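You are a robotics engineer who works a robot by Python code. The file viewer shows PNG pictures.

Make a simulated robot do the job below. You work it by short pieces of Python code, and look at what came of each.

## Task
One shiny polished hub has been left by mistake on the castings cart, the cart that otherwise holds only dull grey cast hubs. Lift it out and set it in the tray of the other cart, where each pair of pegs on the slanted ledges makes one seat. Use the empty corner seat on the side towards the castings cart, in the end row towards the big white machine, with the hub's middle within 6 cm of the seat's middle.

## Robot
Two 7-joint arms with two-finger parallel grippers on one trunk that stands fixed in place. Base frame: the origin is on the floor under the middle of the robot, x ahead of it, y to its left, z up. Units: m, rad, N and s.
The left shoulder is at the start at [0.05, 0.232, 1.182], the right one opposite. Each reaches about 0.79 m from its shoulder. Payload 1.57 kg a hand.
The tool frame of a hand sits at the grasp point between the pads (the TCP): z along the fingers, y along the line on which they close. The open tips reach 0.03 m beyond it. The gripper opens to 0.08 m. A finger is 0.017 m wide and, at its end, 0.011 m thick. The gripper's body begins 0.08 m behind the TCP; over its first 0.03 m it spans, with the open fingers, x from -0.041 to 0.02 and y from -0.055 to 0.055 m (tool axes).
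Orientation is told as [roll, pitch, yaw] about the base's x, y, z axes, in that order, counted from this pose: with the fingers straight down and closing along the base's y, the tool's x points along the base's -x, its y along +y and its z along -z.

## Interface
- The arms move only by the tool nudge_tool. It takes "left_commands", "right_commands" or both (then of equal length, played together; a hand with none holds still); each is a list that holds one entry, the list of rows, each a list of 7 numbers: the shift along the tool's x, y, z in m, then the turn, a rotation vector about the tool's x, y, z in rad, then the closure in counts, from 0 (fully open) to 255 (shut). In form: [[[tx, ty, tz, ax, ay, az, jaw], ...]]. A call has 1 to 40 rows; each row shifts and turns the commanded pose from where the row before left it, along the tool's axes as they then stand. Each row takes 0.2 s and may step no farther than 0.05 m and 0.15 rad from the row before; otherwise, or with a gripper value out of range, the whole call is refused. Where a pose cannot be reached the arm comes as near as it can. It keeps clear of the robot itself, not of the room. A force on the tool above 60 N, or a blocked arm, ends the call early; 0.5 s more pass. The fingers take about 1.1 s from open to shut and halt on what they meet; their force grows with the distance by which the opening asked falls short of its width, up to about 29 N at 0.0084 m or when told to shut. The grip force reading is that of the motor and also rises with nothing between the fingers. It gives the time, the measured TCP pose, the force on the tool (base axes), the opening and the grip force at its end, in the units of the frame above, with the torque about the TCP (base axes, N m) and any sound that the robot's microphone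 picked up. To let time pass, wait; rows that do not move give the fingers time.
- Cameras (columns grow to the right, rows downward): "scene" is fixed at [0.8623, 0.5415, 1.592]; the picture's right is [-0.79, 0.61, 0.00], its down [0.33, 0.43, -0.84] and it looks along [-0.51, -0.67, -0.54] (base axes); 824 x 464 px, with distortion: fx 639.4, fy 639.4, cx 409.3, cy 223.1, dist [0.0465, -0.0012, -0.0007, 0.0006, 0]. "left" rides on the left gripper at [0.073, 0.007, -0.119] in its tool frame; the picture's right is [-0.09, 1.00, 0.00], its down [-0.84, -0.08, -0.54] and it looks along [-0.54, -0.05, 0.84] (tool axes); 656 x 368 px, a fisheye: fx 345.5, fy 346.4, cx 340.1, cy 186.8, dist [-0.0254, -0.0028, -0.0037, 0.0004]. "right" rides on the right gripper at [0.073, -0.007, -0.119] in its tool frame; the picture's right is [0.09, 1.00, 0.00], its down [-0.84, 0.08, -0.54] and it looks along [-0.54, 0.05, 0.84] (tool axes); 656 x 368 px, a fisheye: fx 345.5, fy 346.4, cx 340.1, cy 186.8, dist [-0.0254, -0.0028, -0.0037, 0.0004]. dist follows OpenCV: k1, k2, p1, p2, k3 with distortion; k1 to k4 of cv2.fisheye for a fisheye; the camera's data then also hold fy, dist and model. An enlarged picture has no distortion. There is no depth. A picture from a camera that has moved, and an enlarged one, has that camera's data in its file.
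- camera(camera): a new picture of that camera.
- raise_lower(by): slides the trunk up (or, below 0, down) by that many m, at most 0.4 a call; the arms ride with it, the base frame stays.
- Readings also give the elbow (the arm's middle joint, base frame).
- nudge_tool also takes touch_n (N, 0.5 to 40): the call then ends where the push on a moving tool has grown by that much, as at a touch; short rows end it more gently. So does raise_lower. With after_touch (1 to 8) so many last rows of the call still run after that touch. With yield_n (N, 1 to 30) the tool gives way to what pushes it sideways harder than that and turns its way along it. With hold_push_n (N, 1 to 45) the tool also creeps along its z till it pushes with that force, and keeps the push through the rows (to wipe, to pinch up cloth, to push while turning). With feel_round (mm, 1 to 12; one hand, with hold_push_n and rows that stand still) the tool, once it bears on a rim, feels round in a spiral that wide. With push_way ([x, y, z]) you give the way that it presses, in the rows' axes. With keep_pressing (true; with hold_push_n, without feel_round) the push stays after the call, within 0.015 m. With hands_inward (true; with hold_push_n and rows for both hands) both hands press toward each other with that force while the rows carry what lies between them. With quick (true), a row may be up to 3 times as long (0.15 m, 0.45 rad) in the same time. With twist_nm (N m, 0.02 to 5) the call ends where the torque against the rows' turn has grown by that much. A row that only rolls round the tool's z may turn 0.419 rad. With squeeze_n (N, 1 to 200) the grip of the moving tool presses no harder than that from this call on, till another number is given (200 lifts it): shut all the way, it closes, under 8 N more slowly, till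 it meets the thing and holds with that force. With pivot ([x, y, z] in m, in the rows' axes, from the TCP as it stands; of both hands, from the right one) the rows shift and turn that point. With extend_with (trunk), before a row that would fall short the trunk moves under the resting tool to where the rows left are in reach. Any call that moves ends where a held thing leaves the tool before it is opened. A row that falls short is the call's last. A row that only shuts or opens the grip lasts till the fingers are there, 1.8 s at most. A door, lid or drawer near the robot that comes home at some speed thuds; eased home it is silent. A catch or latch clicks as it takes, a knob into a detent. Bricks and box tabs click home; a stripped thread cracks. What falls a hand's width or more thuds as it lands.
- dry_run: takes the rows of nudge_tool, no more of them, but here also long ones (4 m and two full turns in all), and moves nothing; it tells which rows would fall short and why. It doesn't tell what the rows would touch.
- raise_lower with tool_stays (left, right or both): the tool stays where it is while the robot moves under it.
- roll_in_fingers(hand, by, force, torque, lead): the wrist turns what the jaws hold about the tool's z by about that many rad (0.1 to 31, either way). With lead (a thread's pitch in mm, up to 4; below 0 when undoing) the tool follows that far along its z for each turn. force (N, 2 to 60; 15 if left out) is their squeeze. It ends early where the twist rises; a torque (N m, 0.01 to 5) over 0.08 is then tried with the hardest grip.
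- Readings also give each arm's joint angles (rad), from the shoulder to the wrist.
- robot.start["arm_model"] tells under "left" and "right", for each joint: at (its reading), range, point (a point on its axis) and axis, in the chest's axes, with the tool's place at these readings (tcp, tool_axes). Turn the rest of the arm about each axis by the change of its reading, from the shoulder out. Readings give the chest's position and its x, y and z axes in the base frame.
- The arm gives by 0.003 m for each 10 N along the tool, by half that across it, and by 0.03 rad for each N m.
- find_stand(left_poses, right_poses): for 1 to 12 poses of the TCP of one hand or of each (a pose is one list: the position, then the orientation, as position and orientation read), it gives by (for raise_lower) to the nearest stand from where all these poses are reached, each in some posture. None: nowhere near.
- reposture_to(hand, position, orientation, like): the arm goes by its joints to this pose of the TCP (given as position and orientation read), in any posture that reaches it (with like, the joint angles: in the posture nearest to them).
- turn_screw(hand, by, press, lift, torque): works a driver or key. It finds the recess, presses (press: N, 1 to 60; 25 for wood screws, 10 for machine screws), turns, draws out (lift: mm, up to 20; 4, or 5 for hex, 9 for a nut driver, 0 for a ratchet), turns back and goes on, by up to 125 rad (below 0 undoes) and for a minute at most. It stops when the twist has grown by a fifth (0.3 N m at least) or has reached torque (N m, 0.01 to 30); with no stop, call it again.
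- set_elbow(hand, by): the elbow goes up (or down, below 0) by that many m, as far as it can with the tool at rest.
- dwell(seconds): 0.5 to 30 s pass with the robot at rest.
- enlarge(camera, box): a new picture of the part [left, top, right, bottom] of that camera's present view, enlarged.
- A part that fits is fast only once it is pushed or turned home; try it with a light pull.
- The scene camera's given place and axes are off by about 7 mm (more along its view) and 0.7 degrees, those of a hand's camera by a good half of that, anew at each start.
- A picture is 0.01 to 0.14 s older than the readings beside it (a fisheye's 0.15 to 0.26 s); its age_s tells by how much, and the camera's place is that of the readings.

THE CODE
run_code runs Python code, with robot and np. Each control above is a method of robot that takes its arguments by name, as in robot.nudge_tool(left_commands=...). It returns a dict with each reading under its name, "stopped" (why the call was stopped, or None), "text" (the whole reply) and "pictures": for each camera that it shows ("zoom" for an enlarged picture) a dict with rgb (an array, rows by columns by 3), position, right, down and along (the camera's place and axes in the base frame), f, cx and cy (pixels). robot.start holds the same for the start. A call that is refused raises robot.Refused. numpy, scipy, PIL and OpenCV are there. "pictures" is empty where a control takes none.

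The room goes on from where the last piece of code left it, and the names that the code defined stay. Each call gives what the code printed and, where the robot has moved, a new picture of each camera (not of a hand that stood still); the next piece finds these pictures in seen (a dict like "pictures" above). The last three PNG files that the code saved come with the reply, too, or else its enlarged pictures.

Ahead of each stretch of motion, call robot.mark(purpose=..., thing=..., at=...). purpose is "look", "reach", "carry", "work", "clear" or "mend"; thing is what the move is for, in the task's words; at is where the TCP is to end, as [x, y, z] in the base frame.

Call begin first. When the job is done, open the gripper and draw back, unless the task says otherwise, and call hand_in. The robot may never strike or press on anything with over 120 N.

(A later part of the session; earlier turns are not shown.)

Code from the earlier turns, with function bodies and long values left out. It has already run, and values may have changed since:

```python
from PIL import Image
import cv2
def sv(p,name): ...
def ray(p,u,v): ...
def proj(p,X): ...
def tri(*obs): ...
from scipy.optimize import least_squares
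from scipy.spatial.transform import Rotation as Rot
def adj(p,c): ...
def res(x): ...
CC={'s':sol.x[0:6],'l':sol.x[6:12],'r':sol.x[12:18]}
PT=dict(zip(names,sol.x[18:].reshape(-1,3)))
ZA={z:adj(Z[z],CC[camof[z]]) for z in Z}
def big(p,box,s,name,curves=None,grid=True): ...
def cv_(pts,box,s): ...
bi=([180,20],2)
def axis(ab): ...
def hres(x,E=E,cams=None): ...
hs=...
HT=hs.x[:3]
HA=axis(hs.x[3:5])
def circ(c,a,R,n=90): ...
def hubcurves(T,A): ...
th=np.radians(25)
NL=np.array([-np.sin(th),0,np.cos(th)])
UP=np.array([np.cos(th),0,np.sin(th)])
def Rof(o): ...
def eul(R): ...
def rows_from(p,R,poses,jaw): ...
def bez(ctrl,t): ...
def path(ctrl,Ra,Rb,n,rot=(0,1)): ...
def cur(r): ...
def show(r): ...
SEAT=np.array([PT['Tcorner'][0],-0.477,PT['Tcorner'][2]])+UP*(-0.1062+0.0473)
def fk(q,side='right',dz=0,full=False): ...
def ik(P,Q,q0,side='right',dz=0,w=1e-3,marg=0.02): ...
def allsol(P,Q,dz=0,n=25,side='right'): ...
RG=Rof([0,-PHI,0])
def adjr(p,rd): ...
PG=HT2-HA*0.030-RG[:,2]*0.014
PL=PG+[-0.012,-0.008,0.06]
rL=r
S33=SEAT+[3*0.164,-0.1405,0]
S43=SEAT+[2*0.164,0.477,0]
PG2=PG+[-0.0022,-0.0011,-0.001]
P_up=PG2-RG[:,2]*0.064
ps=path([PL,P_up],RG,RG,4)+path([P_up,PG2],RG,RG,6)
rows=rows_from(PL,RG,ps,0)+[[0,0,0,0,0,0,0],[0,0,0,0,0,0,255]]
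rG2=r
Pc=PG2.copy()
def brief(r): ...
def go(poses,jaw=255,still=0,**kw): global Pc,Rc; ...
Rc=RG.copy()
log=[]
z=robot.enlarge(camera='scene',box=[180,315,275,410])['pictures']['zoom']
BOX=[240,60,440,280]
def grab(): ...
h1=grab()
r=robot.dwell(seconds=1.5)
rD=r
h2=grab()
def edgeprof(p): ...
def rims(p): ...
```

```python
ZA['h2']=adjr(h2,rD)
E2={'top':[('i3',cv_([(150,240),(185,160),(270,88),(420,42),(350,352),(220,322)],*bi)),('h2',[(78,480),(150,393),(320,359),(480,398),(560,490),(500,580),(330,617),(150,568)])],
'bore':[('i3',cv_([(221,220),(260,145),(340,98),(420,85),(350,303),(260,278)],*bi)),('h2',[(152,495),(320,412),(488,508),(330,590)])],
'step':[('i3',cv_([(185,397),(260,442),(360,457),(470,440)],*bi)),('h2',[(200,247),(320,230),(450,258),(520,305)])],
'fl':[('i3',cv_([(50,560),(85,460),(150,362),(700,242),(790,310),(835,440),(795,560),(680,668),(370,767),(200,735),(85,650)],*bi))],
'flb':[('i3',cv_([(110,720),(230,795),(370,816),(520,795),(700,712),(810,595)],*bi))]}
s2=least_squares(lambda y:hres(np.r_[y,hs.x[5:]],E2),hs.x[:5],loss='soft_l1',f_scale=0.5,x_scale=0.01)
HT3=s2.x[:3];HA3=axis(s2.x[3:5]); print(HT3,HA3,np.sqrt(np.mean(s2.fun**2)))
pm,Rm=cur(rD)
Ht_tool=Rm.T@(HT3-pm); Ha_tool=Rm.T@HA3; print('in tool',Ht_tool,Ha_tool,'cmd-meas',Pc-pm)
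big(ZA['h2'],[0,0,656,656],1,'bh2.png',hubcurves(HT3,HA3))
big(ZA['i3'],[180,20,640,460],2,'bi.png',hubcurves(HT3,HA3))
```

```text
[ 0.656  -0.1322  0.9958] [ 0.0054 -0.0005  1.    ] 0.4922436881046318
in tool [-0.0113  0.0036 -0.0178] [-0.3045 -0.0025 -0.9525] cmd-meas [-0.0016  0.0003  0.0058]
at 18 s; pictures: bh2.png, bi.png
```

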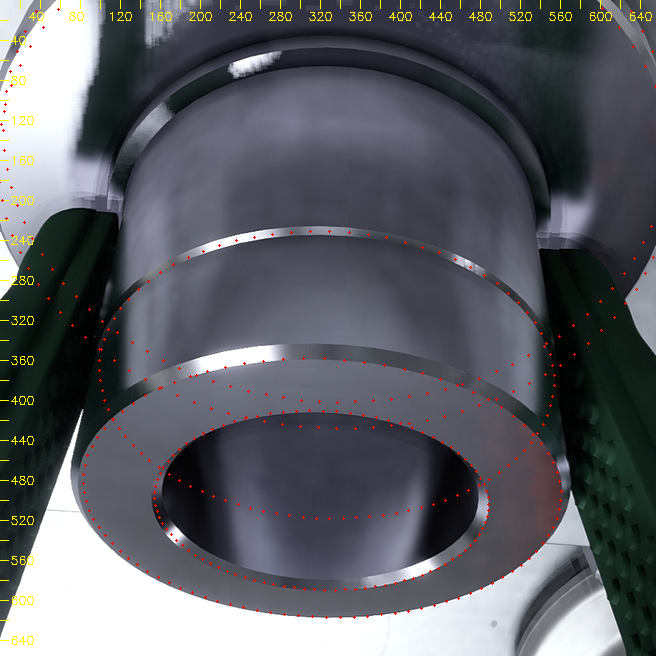

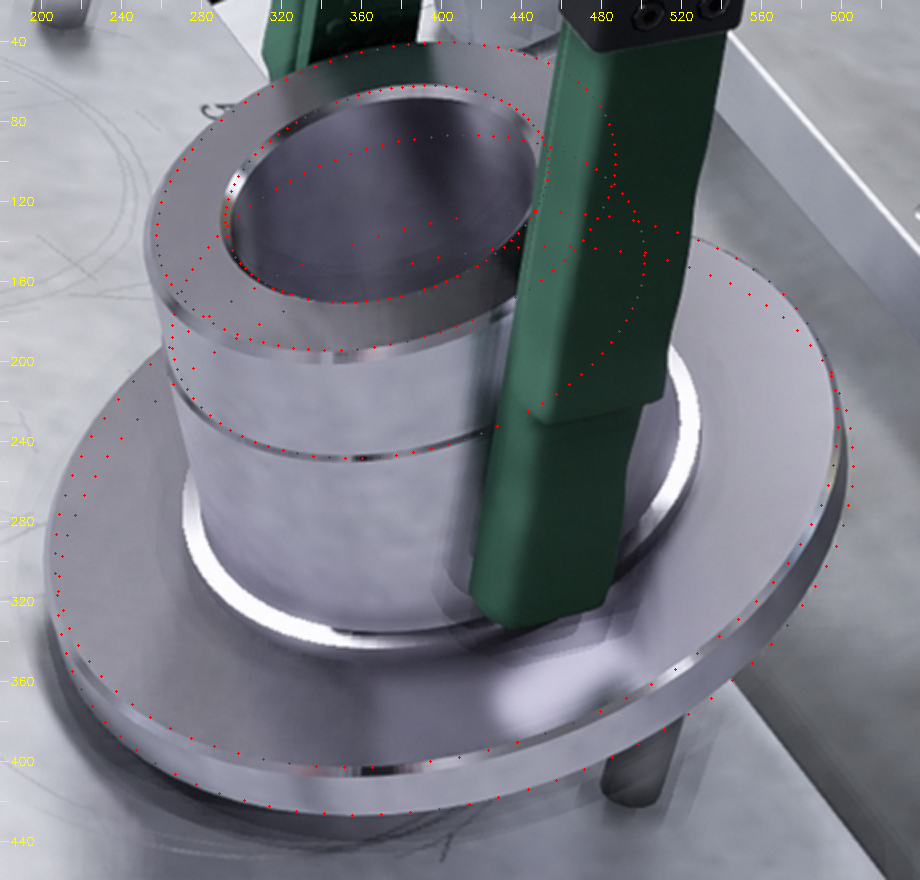

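```python
Ht_tool[1]=0; Ha_tool[1]=0; Ha_tool/=np.linalg.norm(Ha_tool)
COM0=pm+Rm@(Ht_tool-0.045*Ha_tool); SAG=Pc-pm; OFF=pm-COM0
def Rh(tilt,yaw): return Rot.from_euler('z',yaw).as_matrix()@Rot.from_euler('x',tilt).as_matrix()
def tool(com,tilt,yaw):
    R=Rh(tilt,yaw); return (com+R@OFF+SAG,R@RG)
def mj(s): s=np.clip(s,0,1); return s*s*(3-2*s)
T1=np.radians(35)
COM1=COM0+[-0.008,-0.02,0.052]
n1=18
lift=[tool(COM0+(COM1-COM0)*mj(i/n1),T1*mj(i/n1),0) for i in range(1,n1+1)]
COMS=SEAT+NL*0.025
COM2=COMS+NL*0.045+UP*0.004
n2=36
ctrl=[COM1,COM1+[-0.02,-0.08,0.02],COM2+[0.015,0.08,0.05],COM2]
ts=np.linspace(0,1,400); pts=np.array([bez(ctrl,t) for t in ts]); L=np.r_[0,np.cumsum(np.linalg.norm(np.diff(pts,axis=0),axis=1))]
carry=[];chk=[]
for i in range(1,n2+1):
    s=mj(i/n2); c=bez(ctrl,np.interp(s*L[-1],L,ts)); tl=T1-np.radians(4)*mj((s-0.6)/0.4); yw=-np.pi/2*s
    carry.append(tool(c,tl,yw)); chk.append((c,tl,yw))
def clear(c,tl,yw):
    a=Rh(tl,yw)[:,2]; P=np.vstack([circ(c-a*0.018,a,0.0565),circ(c-a*0.025,a,0.046)]); best=1
    for x0 in (0.5816,0.7451):
        u=(P-[x0,0,0.9418])@UP; h=(P-[x0,0,0.9418])@NL
        du=np.maximum(0,np.maximum(u,-0.134-u)); best=min(best,np.hypot(du,np.maximum(h,0)).min())
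        best=min(best,np.hypot(np.maximum(0,abs(u+0.1062)-0.005),np.maximum(h-0.022,0)).min())
    return round(best,3)
print([clear(COM0+(COM1-COM0)*mj(i/n1),T1*mj(i/n1),0) for i in range(n1+1)])
print([clear(*c) for c in chk],L[-1])
final=tool(COMS,th,-np.pi/2); print('final',final[0]-SAG,np.degrees(eul(final[1])),Rh(th,-np.pi/2)[:,2])
allp=lift[2::3]+carry[1::2]+[final,(final[0]-final[1][:,2]*0.1,final[1])]
d=robot.dry_run(right_commands=[rows_from(Pc,Rc,allp,255)]); print(d['text'])
q=np.array(rD['right_joint angles'])
for P,Q in allp[::3]+[final]:
    q,e,er=ik(P,Q,q); print(np.round(q,2),round(e,4),fk(q,full=True)[2][3])
if d['text'].startswith('every row'):
    robot.mark(purpose="carry",thing="shiny polished hub",at=[float(a) for a in final[0]-SAG])
    r=go(lift); brief(r); show(r); rT=r
    h3=grab(); print(rims(h2)); print(rims(h3))
    Image.fromarray(np.hstack([h2['rgb'],h3['rgb']])).save('cmp.png')
```

```text
[np.float64(0.004), np.float64(0.004), np.float64(0.006), np.float64(0.007), np.float64(0.01), np.float64(0.012), np.float64(0.014), np.float64(0.016), np.float64(0.018), np.float64(0.02), np.float64(0.023), np.float64(0.025), np.float64(0.027), np.float64(0.029), np.float64(0.031), np.float64(0.032), np.float64(0.033), np.float64(0.034), np.float64(0.034)]
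[np.float64(0.034), np.float64(0.034), np.float64(0.034), np.float64(0.034), np.float64(0.033), np.float64(0.033), np.float64(0.032), np.float64(0.031), np.float64(0.031), np.float64(0.03), np.float64(0.029), np.float64(0.029), np.float64(0.029), np.float64(0.029), np.float64(0.03), np.float64(0.031), np.float64(0.032), np.float64(0.034), np.float64(0.036), np.float64(0.039), np.float64(0.041), np.float64(0.044), np.float64(0.046), np.float64(0.048), np.float64(0.045), np.float64(0.042), np.float64(0.039), np.float64(0.036), np.float64(0.033), np.float64(0.03), np.float64(0.027), np.float64(0.024), np.float64(0.022), np.float64(0.02), np.float64(0.019), np.float64(0.019)] 0.3602352775857479
final [ 0.5072 -0.4718  0.9619] [ 26.1189 -16.2641 -97.8188] [-0.4226 -0.      0.9063]
every row is in reach
[ 1.58  0.28 -1.59  0.89 -1.7   1.29 -2.5 ] 0.0 [ 0.3385 -0.2941  1.1847]
[ 1.51  0.51 -1.37  0.99 -1.46  1.2  -2.63] 0.0 [ 0.3163 -0.3587  1.1681]
[ 1.46  0.58 -1.28  1.01 -1.35  1.17 -2.69] 0.0 [ 0.3054 -0.3782  1.1578]
[ 1.46  0.76 -1.3   1.25 -1.44  1.1  -2.42] 0.0 [ 0.2766 -0.42    1.1606]
[ 1.45  1.01 -1.32  1.57 -1.65  1.04 -1.96] 0.0 [ 0.2222 -0.4713  1.166 ]
[ 1.44  1.24 -1.32  1.82 -1.89  1.09 -1.49] 0.0 [ 0.1643 -0.504   1.1709]
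[ 1.42  1.36 -1.34  1.91 -2.04  1.22 -1.16] 0.0 [ 0.1314 -0.5157  1.1738]
[ 1.4   1.39 -1.36  1.88 -2.12  1.29 -0.99] 0.0 [ 0.1227 -0.518   1.1728]
[ 1.35  1.27 -1.41  1.7  -2.13  1.3  -0.99] 0.0 [ 0.1543 -0.5075  1.1612]
[ 1.35  1.27 -1.41  1.7  -2.13  1.3  -0.99] 0.0 [ 0.1543 -0.5075  1.1612]
22.7 None p [0.6415, -0.168, 1.0283] o [0.629, -0.247, -0.182] F [0.2, 0.3, -17.7] None M [-0.25, 0.09, -0.01] op 0.0661 29.2
stopped None
clock 22.7
right_position [0.6415, -0.168, 1.0283]
right_orientation [0.629, -0.247, -0.182]
right_force [0.2, 0.3, -17.7]
right_moment [-0.25, 0.09, -0.01]
right_opening 0.0661
right_grip_force 29.2
right_joint angles [1.47, 0.562, -1.283, 0.984, -1.346, 1.192, -2.7]
right_elbow [0.3071, -0.3736, 1.1545]
chest position [0.0017, -0.0005, 1.1766]
[36.1, 40.9, 47.7, 66.3, 226.2, 234.8, 343.8, 359.4, 412.4, 617.0]
[47.2, 225.7, 233.8, 344.5, 358.1, 361.0, 578.6, 589.3, 616.8]
at 23 s; pictures: scene, right, cmp.png
```

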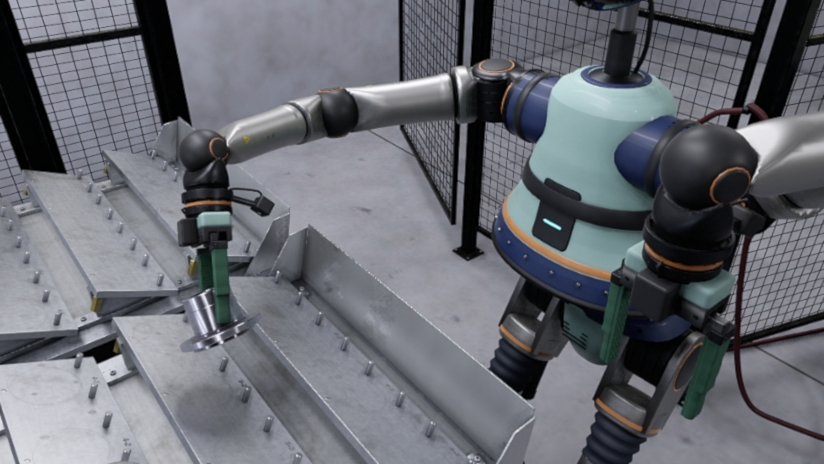

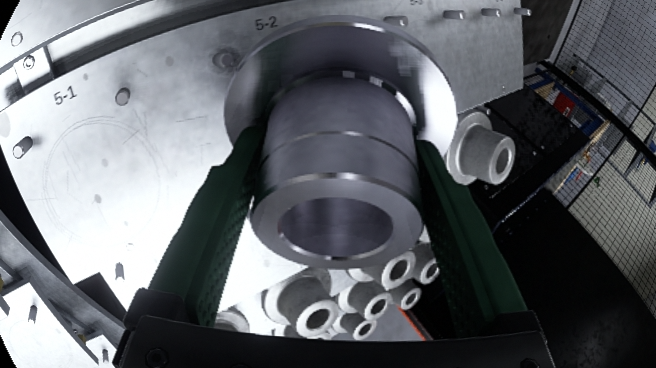

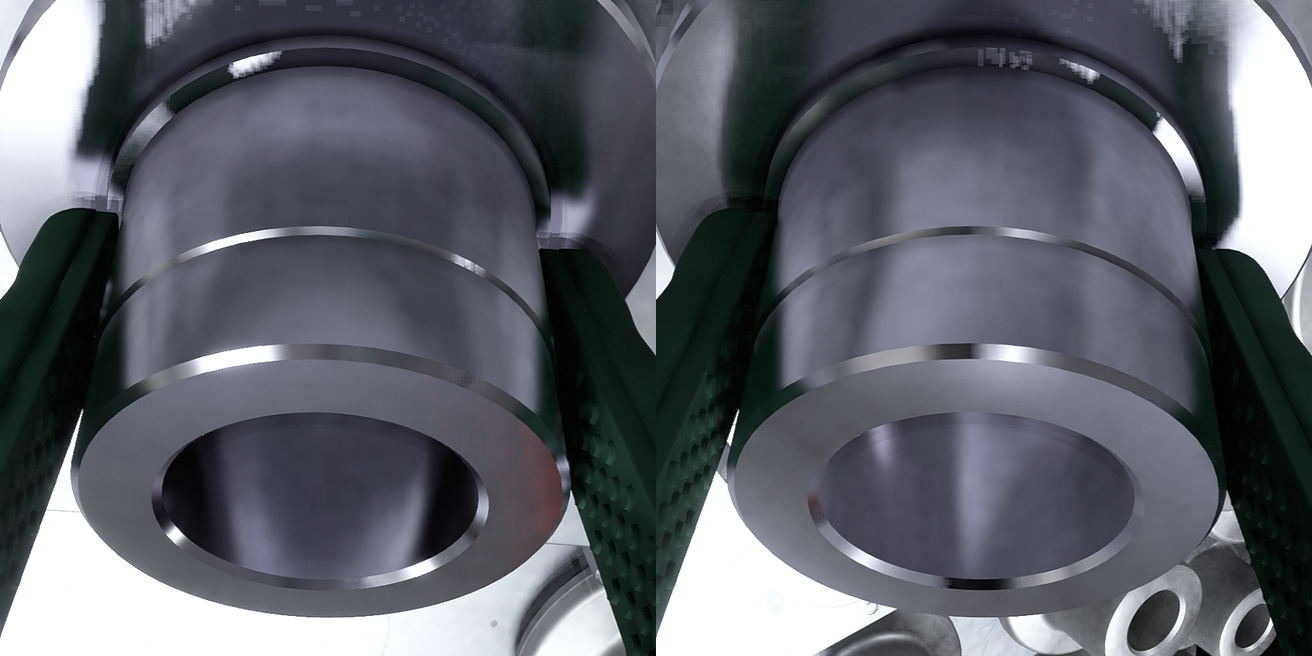

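```python
z=robot.enlarge(camera='scene',box=[170,275,270,365])['pictures']['zoom']; ZA['u1']=adj(z,CC['s']); sv(z,'under.png')
print('cmd-meas',Pc-cur(rT)[0],np.degrees(Rot.from_matrix(cur(rT)[1]@Rc.T).as_rotvec()))
r=go(carry); brief(r); show(r); rC=r
print('cmd-meas',Pc-cur(rC)[0],np.degrees(Rot.from_matrix(cur(rC)[1]@Rc.T).as_rotvec()))
h4=grab(); print(rims(h3)); print(rims(h4))
z=robot.enlarge(camera='scene',box=[170,170,300,290])['pictures']['zoom']; ZA['s4']=adj(z,CC['s'])
pm,Rm=cur(rC); T4=pm+Rm@Ht_tool; A4=Rm@Ha_tool; print(T4,A4)
big(ZA['s4'],[100,0,724,460],2,'s4.png',hubcurves(T4,A4)+[(np.array([PT['TA'],PT['TB'],PT['TC'],PT['Triv']]),(0,255,0))])
z=robot.enlarge(camera='right',box=[160,0,520,300])['pictures']['zoom']; ZA['r4']=adjr(z,rC)
big(ZA['r4'],[0,0,656,656],2,'r4.png',hubcurves(T4,A4)+[(np.vstack([circ(PT[k],NL,0.0045,20) for k in ['TA','TB','TC','Triv']]),(0,255,0))])
```

```text
cmd-meas [-0.0005 -0.0016  0.0005] [-0.2146  0.5593  0.0487]
30.9 None p [0.4889, -0.4713, 1.0087] o [0.56, -0.27, -1.731] F [0.4, 0.5, -17.5] None M [0.08, 0.24, 0.03] op 0.0661 28.7
stopped None
clock 30.9
right_position [0.4889, -0.4713, 1.0087]
right_orientation [0.56, -0.27, -1.731]
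right_force [0.4, 0.5, -17.5]
right_moment [0.08, 0.24, 0.03]
right_opening 0.0661
right_grip_force 28.7
right_joint angles [1.408, 1.386, -1.379, 1.864, -2.131, 1.309, -0.949]
right_elbow [0.1216, -0.5152, 1.1705]
chest position [0.0018, -0.0003, 1.1812]
cmd-meas [-0.001  -0.0002  0.0003] [-0.0776  0.2065  0.2685]
[47.2, 225.7, 233.8, 344.5, 358.1, 361.0, 578.6, 589.3, 616.8]
[27.0, 35.7, 39.8, 47.3, 66.1, 225.5, 234.3, 342.2, 359.4, 412.1, 578.2, 589.1, 616.6]
[ 0.4785 -0.4766  1.0262] [-0.512   0.0035  0.859 ]
at 31 s; pictures: scene, right, under.png, s4.png, r4.png
```

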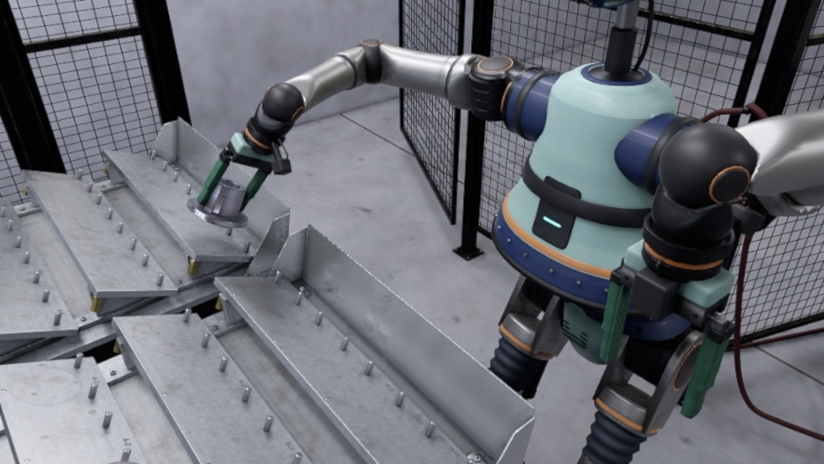

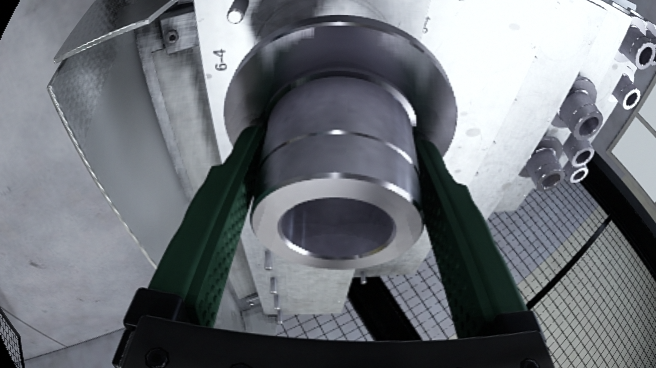

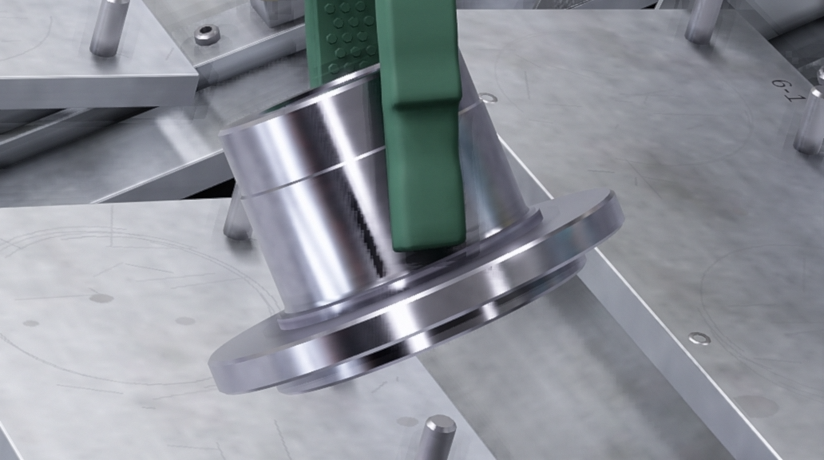

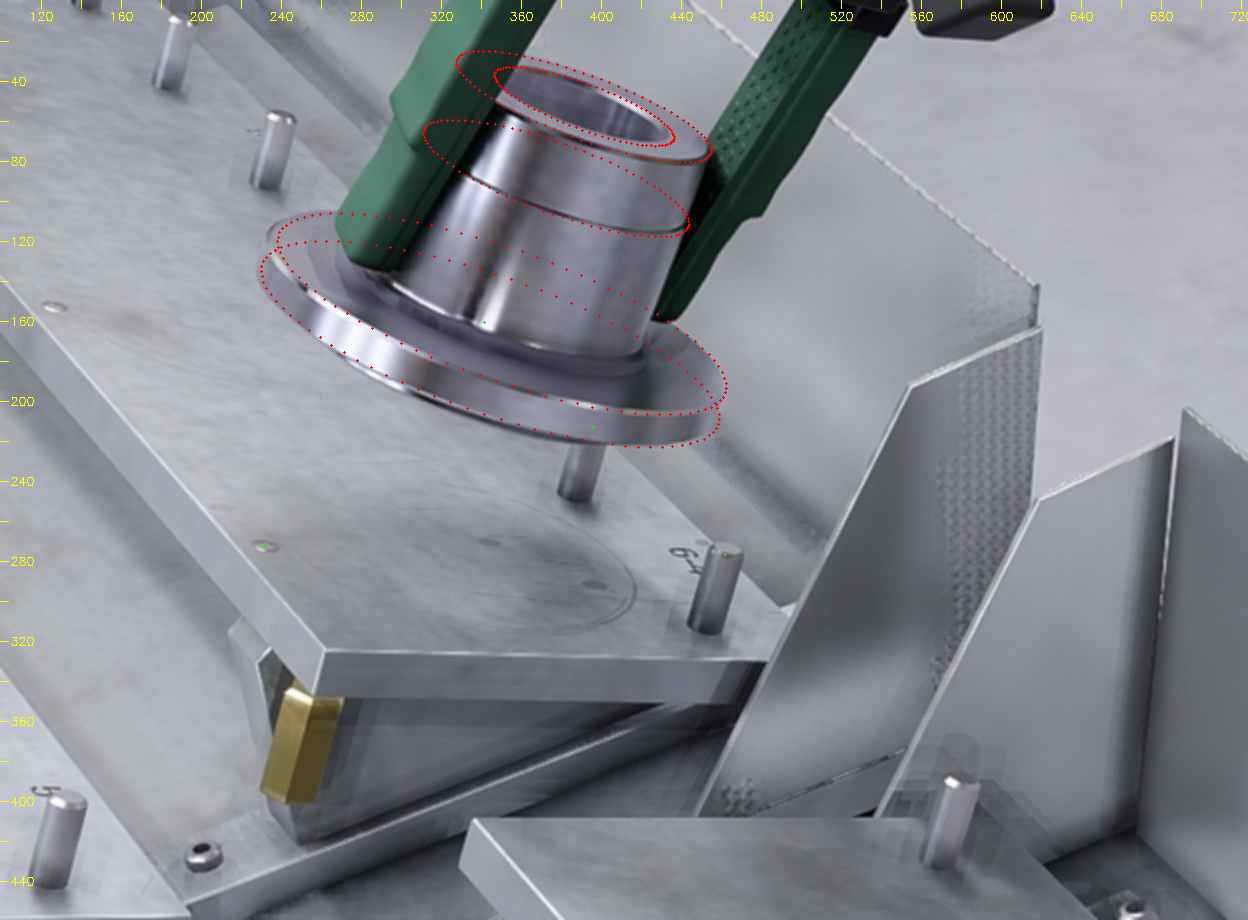

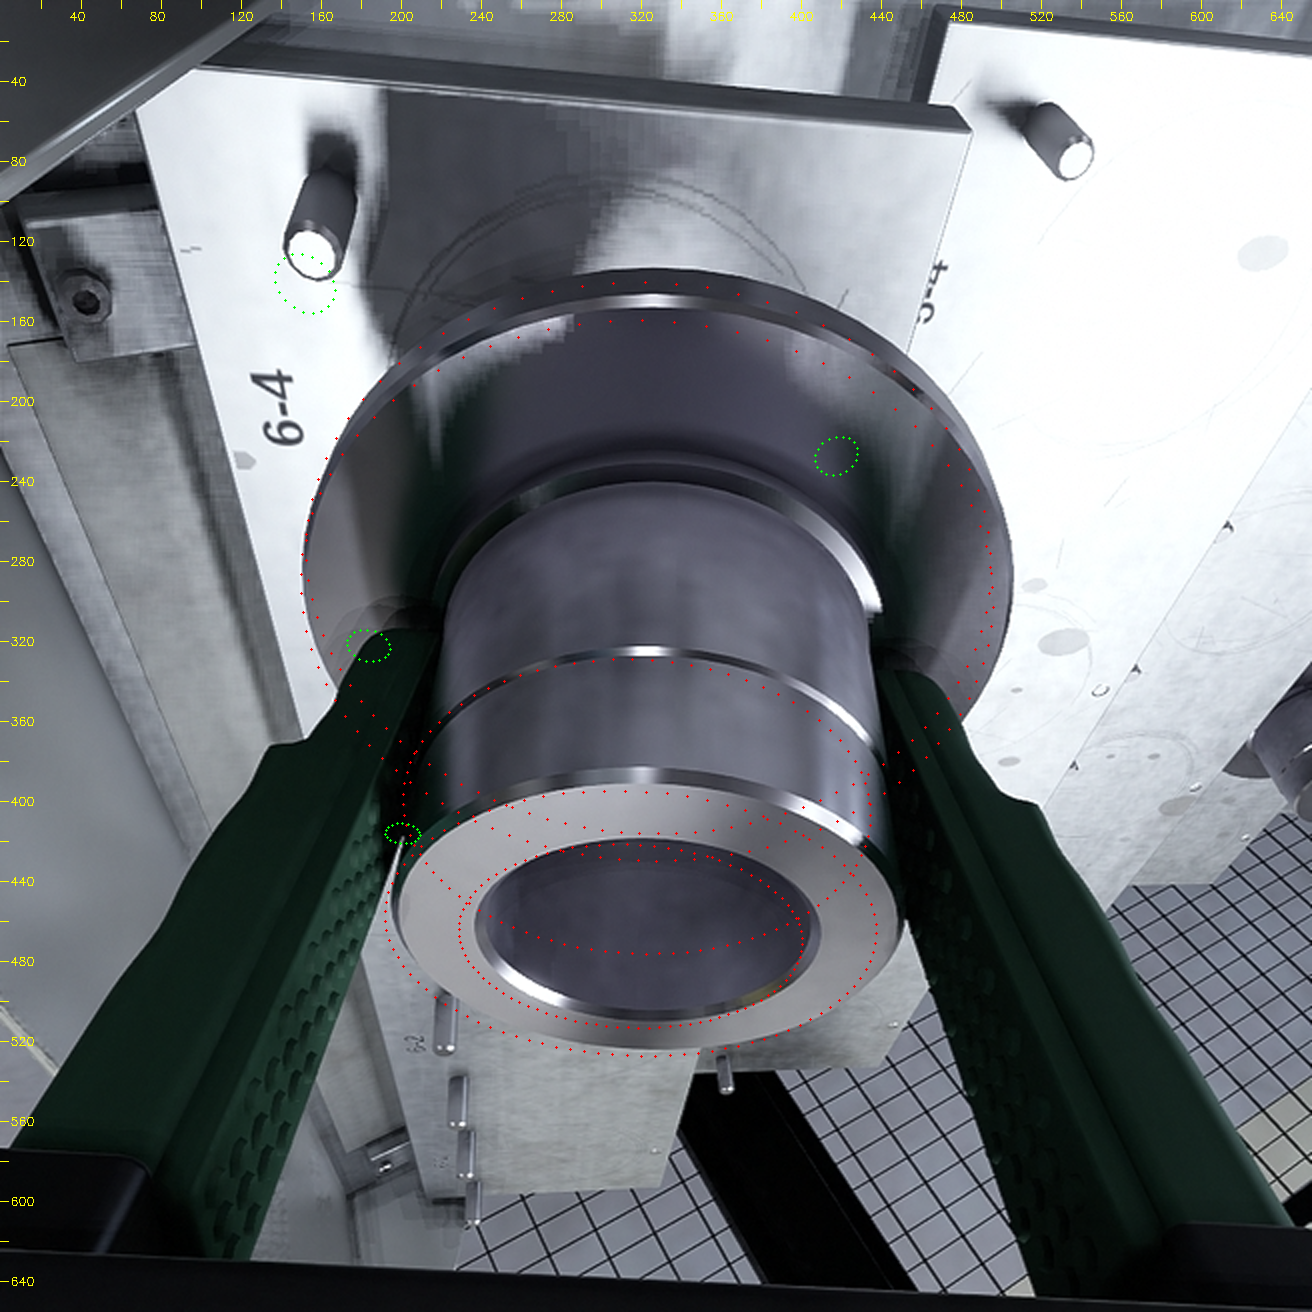

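```python
SEAT2=SEAT+[0,0.001,0]
pm,Rm=cur(rC); SAG=Pc-pm
A4=Rm@Ha_tool; ax=np.cross(A4,NL); dR=Rot.from_rotvec(ax/np.linalg.norm(ax)*np.arcsin(np.linalg.norm(ax)))
COMn=pm+Rm@(Ht_tool-0.045*Ha_tool); off=pm-COMn
COMt=SEAT2+NL*0.025+UP*0.003
def tp(c,w):
    D=Rot.from_rotvec(dR.as_rotvec()*w).as_matrix(); return (c+D@off+SAG,D@Rc)
n=16; c_end=COMt+NL*0.002
desc=[]
for i in range(1,n+1):
    s=0.85*mj(i/n)+0.15*i/n
    desc.append(tp(COMn+(c_end-COMn)*s,mj(s/0.65)))
dirn=-(NL+np.array([0,0,1.]));dirn/=np.linalg.norm(dirn)
for i in range(1,10): desc.append(tp(c_end+dirn*0.0011*i,1))
print(COMn,COMt,np.degrees(dR.as_rotvec()),tp(COMt,1)[0])
robot.mark(purpose="carry",thing="shiny polished hub",at=[float(a) for a in tp(COMt,1)[0]])
r=go(desc,touch_n=14); brief(r); print(r['text']); rS=r
pm,Rm=cur(rS); T5=pm+Rm@Ht_tool; A5=Rm@Ha_tool; B5=T5-A5*0.07
print('base rel seat (up,y,normal)',(B5-SEAT2)@UP,(B5-SEAT2)[1],(B5-SEAT2)@NL,'axis',A5)
h5=grab(); print(rims(h4)); print(rims(h5))
z=robot.enlarge(camera='scene',box=[180,190,280,280])['pictures']['zoom']; ZA['s5']=adj(z,CC['s'])
big(ZA['s5'],[100,0,724,460],2,'s5.png')
z=robot.enlarge(camera='right',box=[160,0,520,300])['pictures']['zoom']; ZA['r5']=adjr(z,rS); sv(z,'r5.png')
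```

```text
[ 0.5015 -0.4767  0.9876] [ 0.5203 -0.476   0.9408] [0.181  5.7946 0.0844] [ 0.5089 -0.4709  0.9634]
36.3 stopped in row 25 (right hand): the force on the tool changed by as much as was asked; the commanded pose now lies on the row's line, as far along as the tool got p [0.5083, -0.4701, 0.9652] o [0.46, -0.284, -1.707] F [-1.4, 0.5, -12.0] None M [0.08, 0.31, -0.02] op 0.0661 28.8
clock: 36.3
left_position: [0.3928, 0.3283, 1.1485]
left_orientation: [0.001, 0.002, 0.0]
left_force: [0.3, -0.1, 0.6]
left_moment: [0.03, -0.01, 0.0]
left_opening: 0.0801
left_grip_force: 0.1
left_joint angles: [-0.323, 2.299, 0.49, 1.77, -0.888, 1.497, -2.667]
left_elbow: [0.1309, 0.4481, 1.3653]
right_position: [0.5083, -0.4701, 0.9652]
right_orientation: [0.46, -0.284, -1.707]
right_force: [-1.4, 0.5, -12.0]
right_moment: [0.08, 0.31, -0.02]
right_opening: 0.0661
right_grip_force: 28.8
right_joint angles: [1.349, 1.264, -1.405, 1.705, -2.131, 1.299, -0.988]
right_elbow: [0.1517, -0.5078, 1.1611]
right joints allow a turn about the tool's z of: [4.014, -2.094]
trunk travel left (down, up): [-0.349, 0.094]
chest position: [0.0012, -0.0009, 1.1805]
chest axes: [[1.0, 0.0, -0.0009], [0.0, 1.0, 0.001], [0.0009, -0.001, 1.0]]
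stopped in row 25 (right hand): the force on the tool changed by as much as was asked; the commanded pose now lies on the row's line, as far along as the tool got
base rel seat (up,y,normal) 0.002603114000345317 0.00034277872703664114 0.0025502877180835185 axis [-0.4262  0.0047  0.9046]
[27.0, 35.7, 39.8, 47.3, 66.1, 225.5, 234.3, 342.2, 359.4, 412.1, 578.2, 589.1, 616.6]
[26.9, 35.4, 39.7, 47.2, 65.9, 225.4, 234.3, 342.7, 360.2, 578.0, 589.0, 616.5]
at 36 s; pictures: scene, right, s5.png, r5.png
```

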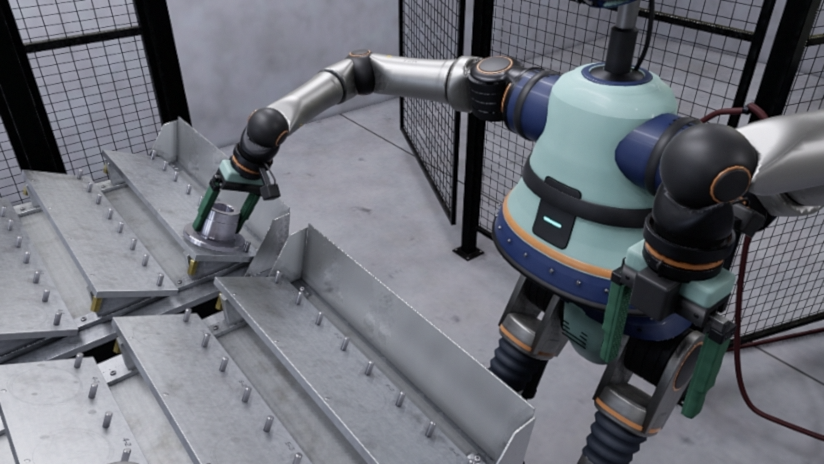

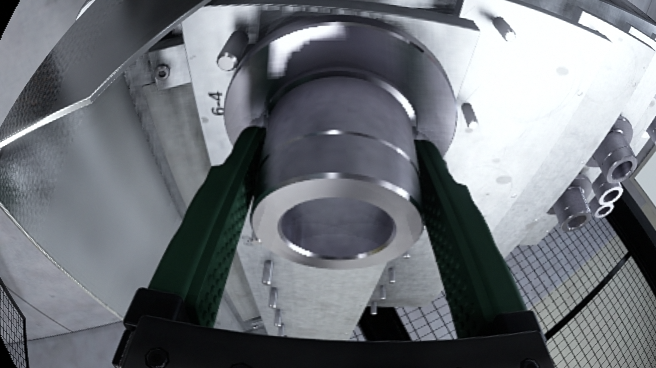

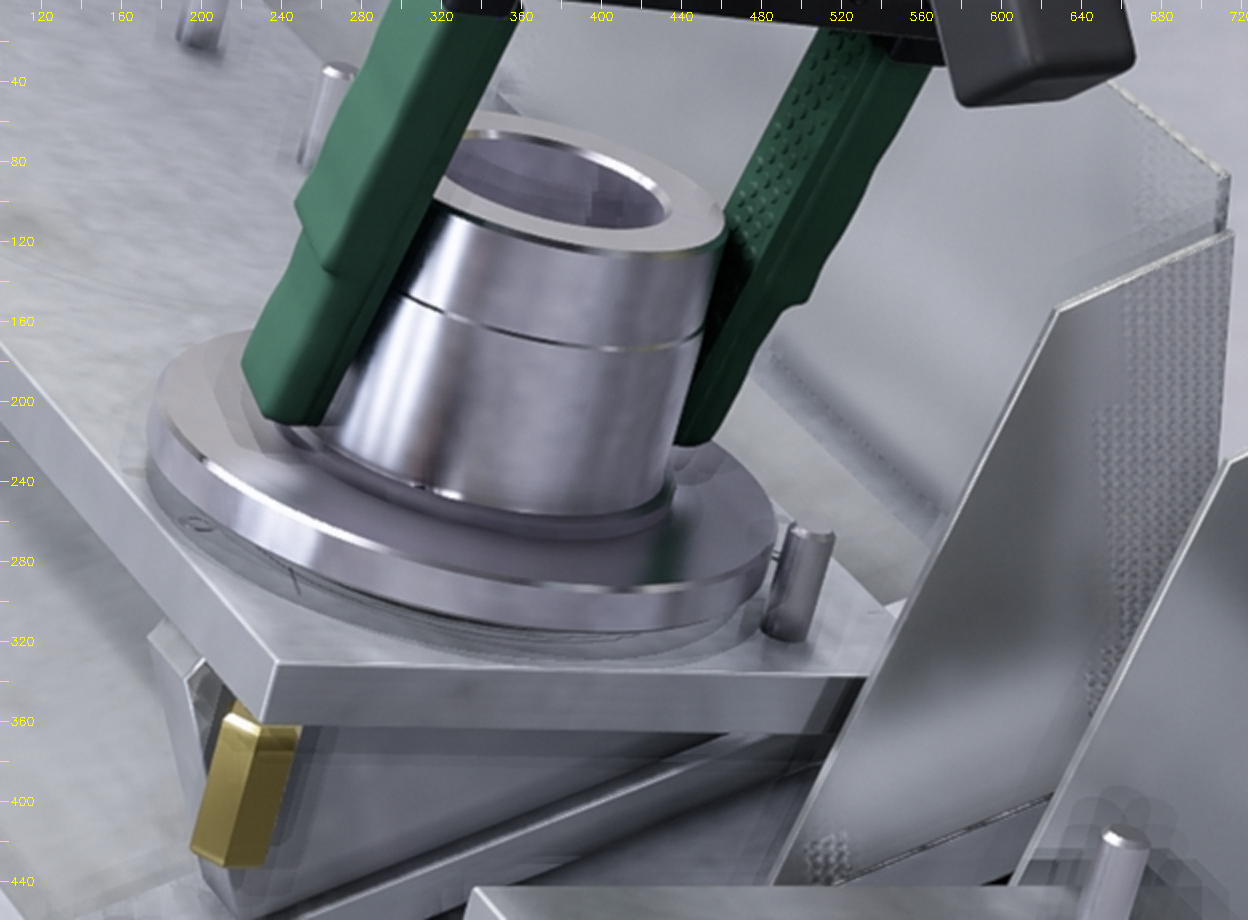

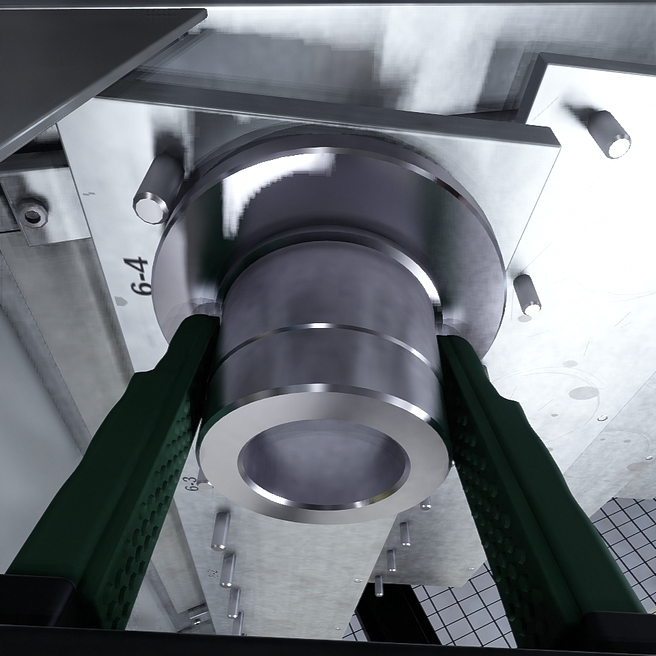

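```python
Pc=pm.copy()
d=-UP*0.003+np.array([0,0,-0.003])
r=go([(pm+d*k/4,Rc) for k in range(1,5)],still=2); brief(r); rS2=r
pm2,Rm2=cur(r); T6=pm2+Rm2@Ht_tool; A6=Rm2@Ha_tool; B6=T6-A6*0.07
print('base rel seat (up,y,normal)',(B6-SEAT2)@UP,(B6-SEAT2)[1],(B6-SEAT2)@NL,'axis',A6)
z=robot.enlarge(camera='scene',box=[180,190,280,280])['pictures']['zoom']; ZA['s6']=adj(z,CC['s'])
big(ZA['s6'],[100,0,724,460],2,'s6.png')
z=robot.enlarge(camera='right',box=[190,0,330,140])['pictures']['zoom']; sv(z,'r6.png')
```

```text
37.6 None p [0.5057, -0.4687, 0.9659] o [0.46, -0.287, -1.698] F [4.1, 1.3, -4.4] [2.37, 0.75, -4.75] M [-0.07, 0.31, 0.15] op 0.0661 28.9
base rel seat (up,y,normal) 0.0005750404691071031 0.0017998391747958142 0.004277297415945787 axis [-0.4258  0.0036  0.9048]
at 38 s; pictures: scene, s6.png, r6.png
```

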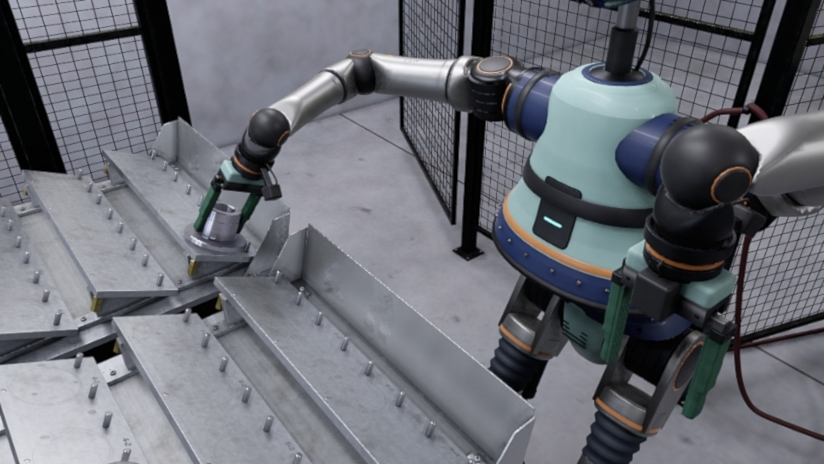

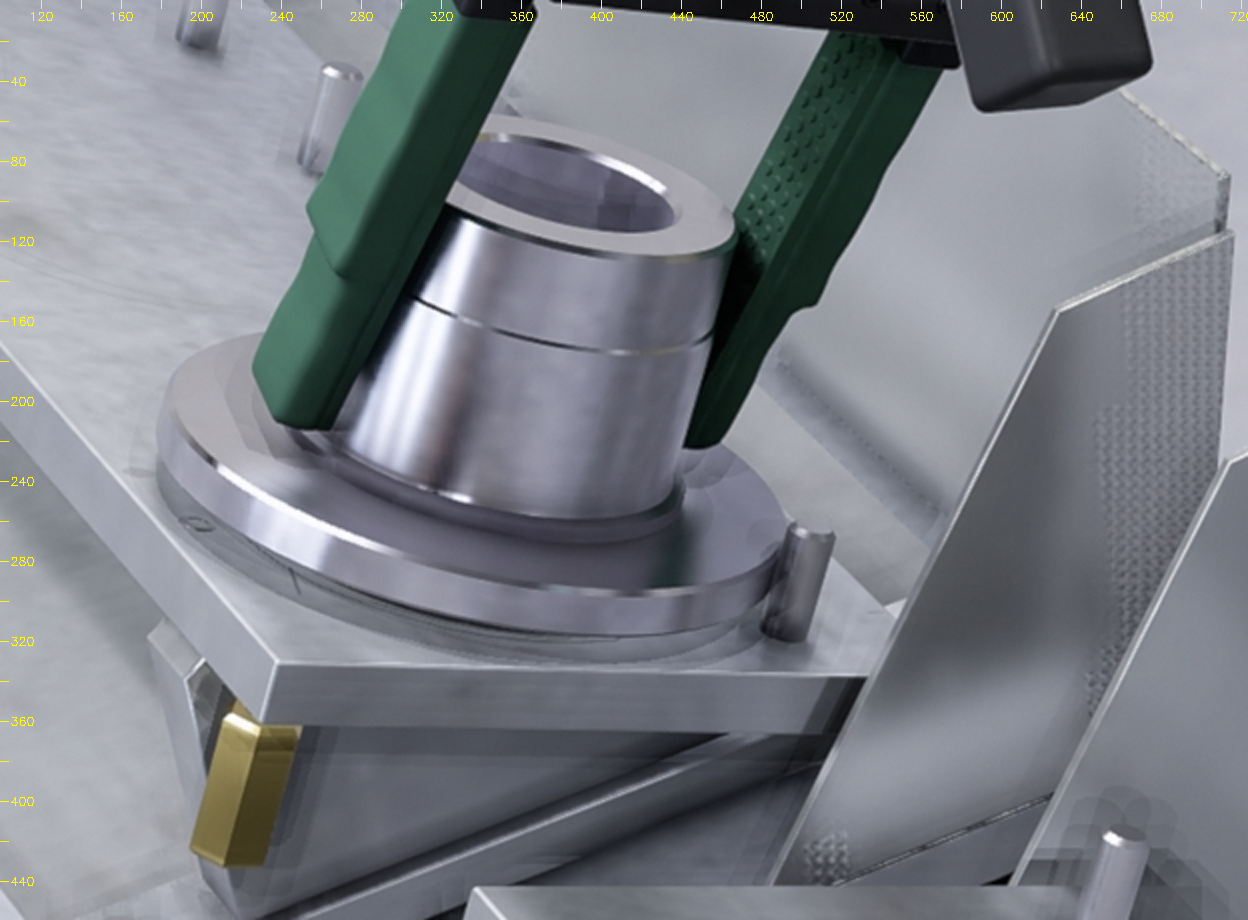

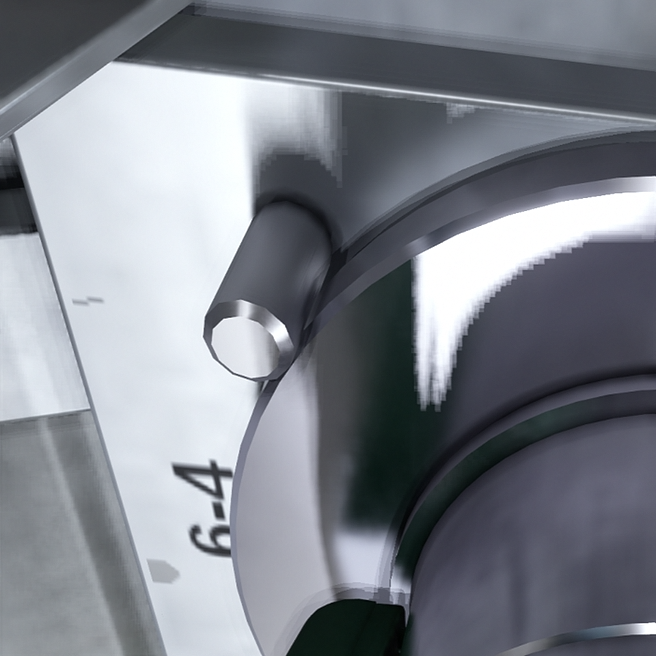

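```python
Pend=Pc-Rc[:,2]*0.13+np.array([0,0,0.02])
robot.mark(purpose="clear",thing="shiny polished hub",at=[float(a) for a in Pend])
ps=[(Pc.copy(),Rc)]+path([Pc,Pc-Rc[:,2]*0.1,Pend],Rc,Rc,9)
r=go(ps,jaw=0); brief(r); print(r['text']); rE=r
z=robot.enlarge(camera='scene',box=[180,190,280,280])['pictures']['zoom']; ZA['s7']=adj(z,CC['s'])
big(ZA['s7'],[100,0,724,460],2,'s7.png',hubcurves(SEAT+NL*0.07,NL))
z=robot.enlarge(camera='right',box=[230,0,450,200])['pictures']['zoom']; ZA['r7']=adjr(z,rE)
big(ZA['r7'],[0,0,656,656],1,'r7.png',hubcurves(SEAT+NL*0.07,NL))
```

```text
41.6 None p [0.4538, -0.43, 1.0932] o [0.458, -0.277, -1.709] F [0.3, 0.1, -0.2] None M [0.01, -0.03, -0.02] op 0.0803 0.1
clock: 41.6
left_position: [0.3925, 0.3292, 1.1487]
left_orientation: [0.001, 0.0, 0.0]
left_force: [-0.3, -0.2, -0.4]
left_moment: [-0.03, 0.01, 0.03]
left_opening: 0.0801
left_grip_force: 0.0
left_joint angles: [-0.323, 2.299, 0.49, 1.772, -0.888, 1.497, -2.667]
left_elbow: [0.1309, 0.4481, 1.3653]
right_position: [0.4538, -0.43, 1.0932]
right_orientation: [0.458, -0.277, -1.709]
right_force: [0.3, 0.1, -0.2]
right_moment: [0.01, -0.03, -0.02]
right_opening: 0.0803
right_grip_force: 0.1
right_joint angles: [1.552, 1.325, -1.22, 1.95, -1.958, 1.696, -0.97]
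right_elbow: [0.1394, -0.513, 1.1815]
right joints allow a turn about the tool's z of: [4.014, -1.92]
trunk travel left (down, up): [-0.348, 0.094]
chest position: [0.0003, -0.0004, 1.1806]
chest axes: [[1.0, 0.0, -0.0001], [0.0, 1.0, 0.0001], [0.0001, -0.0001, 1.0]]
at 42 s; pictures: scene, right, s7.png, r7.png
```

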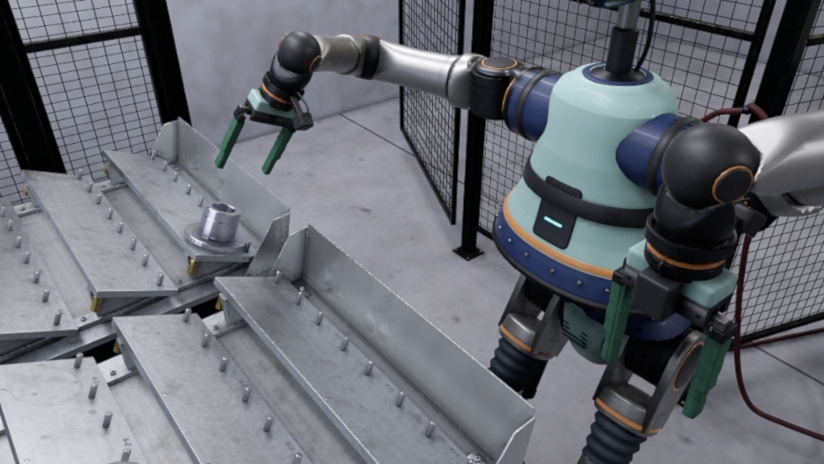

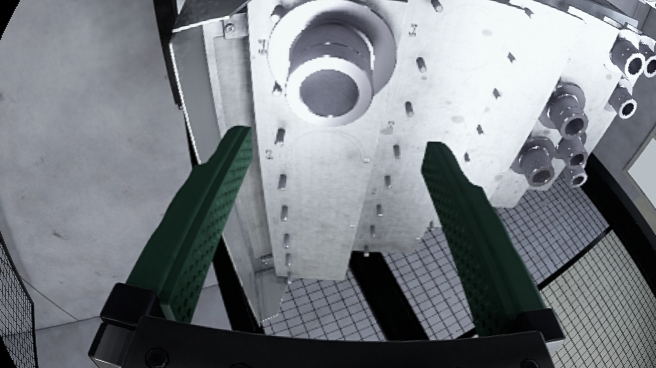

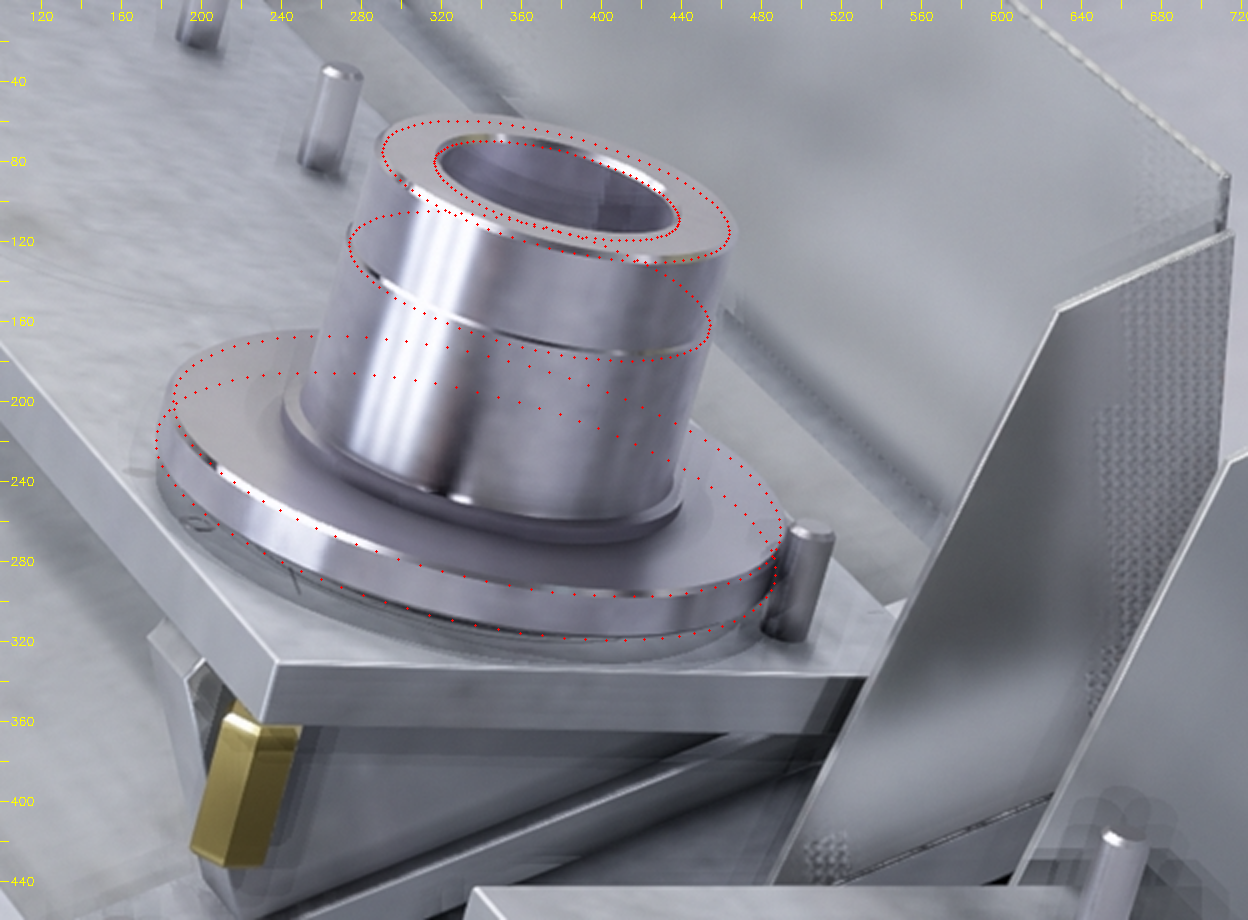

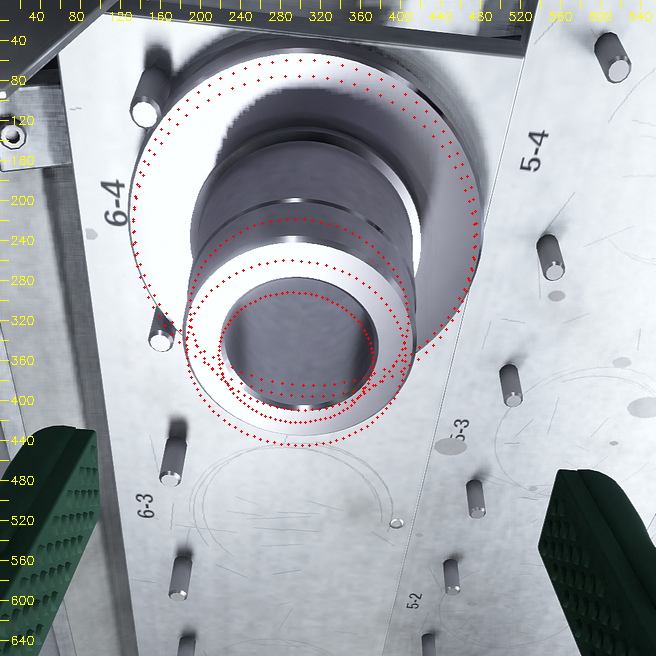

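```python
z=robot.enlarge(camera='right',box=[520,10,656,150])['pictures']['zoom']; ZA['r8']=adjr(z,rE)
big(ZA['r8'],[0,0,656,656],1,'r8.png',[(circ(SEAT+[k*0.164,0,0]+NL*0.07,NL,0.031,30),c) for k,c in [(4,(0,255,0)),(5,(255,0,0))]])
sv(robot.camera(camera='left')['pictures']['left'],'l8.png')
```

```text
at 42 s; pictures: r8.png, l8.png
```

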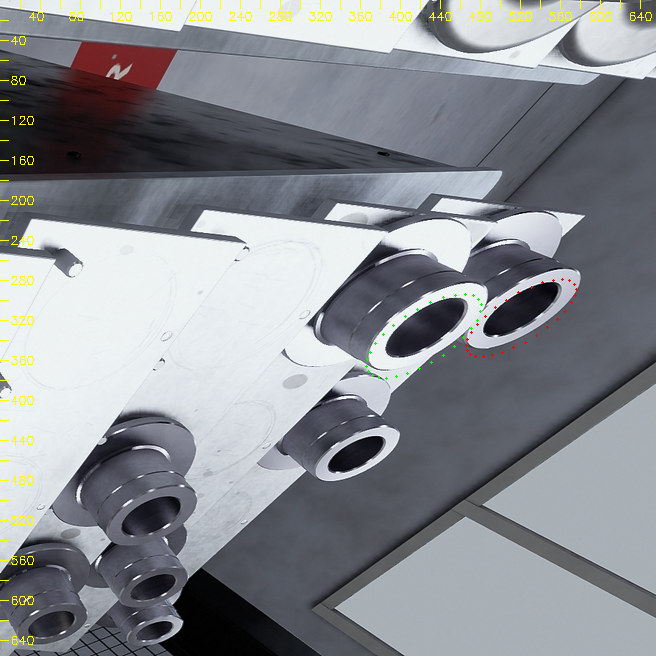

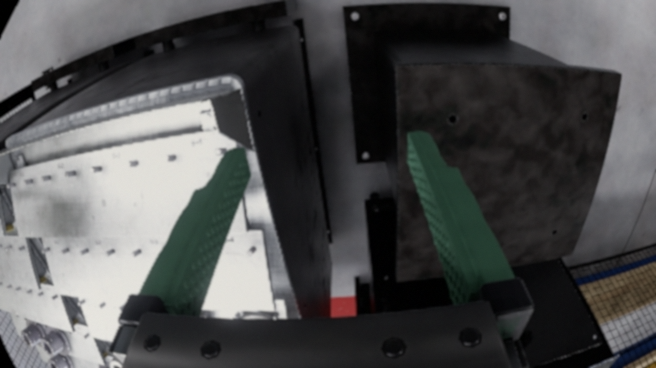

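Request:
hand_in()

```text
Handed in.
```

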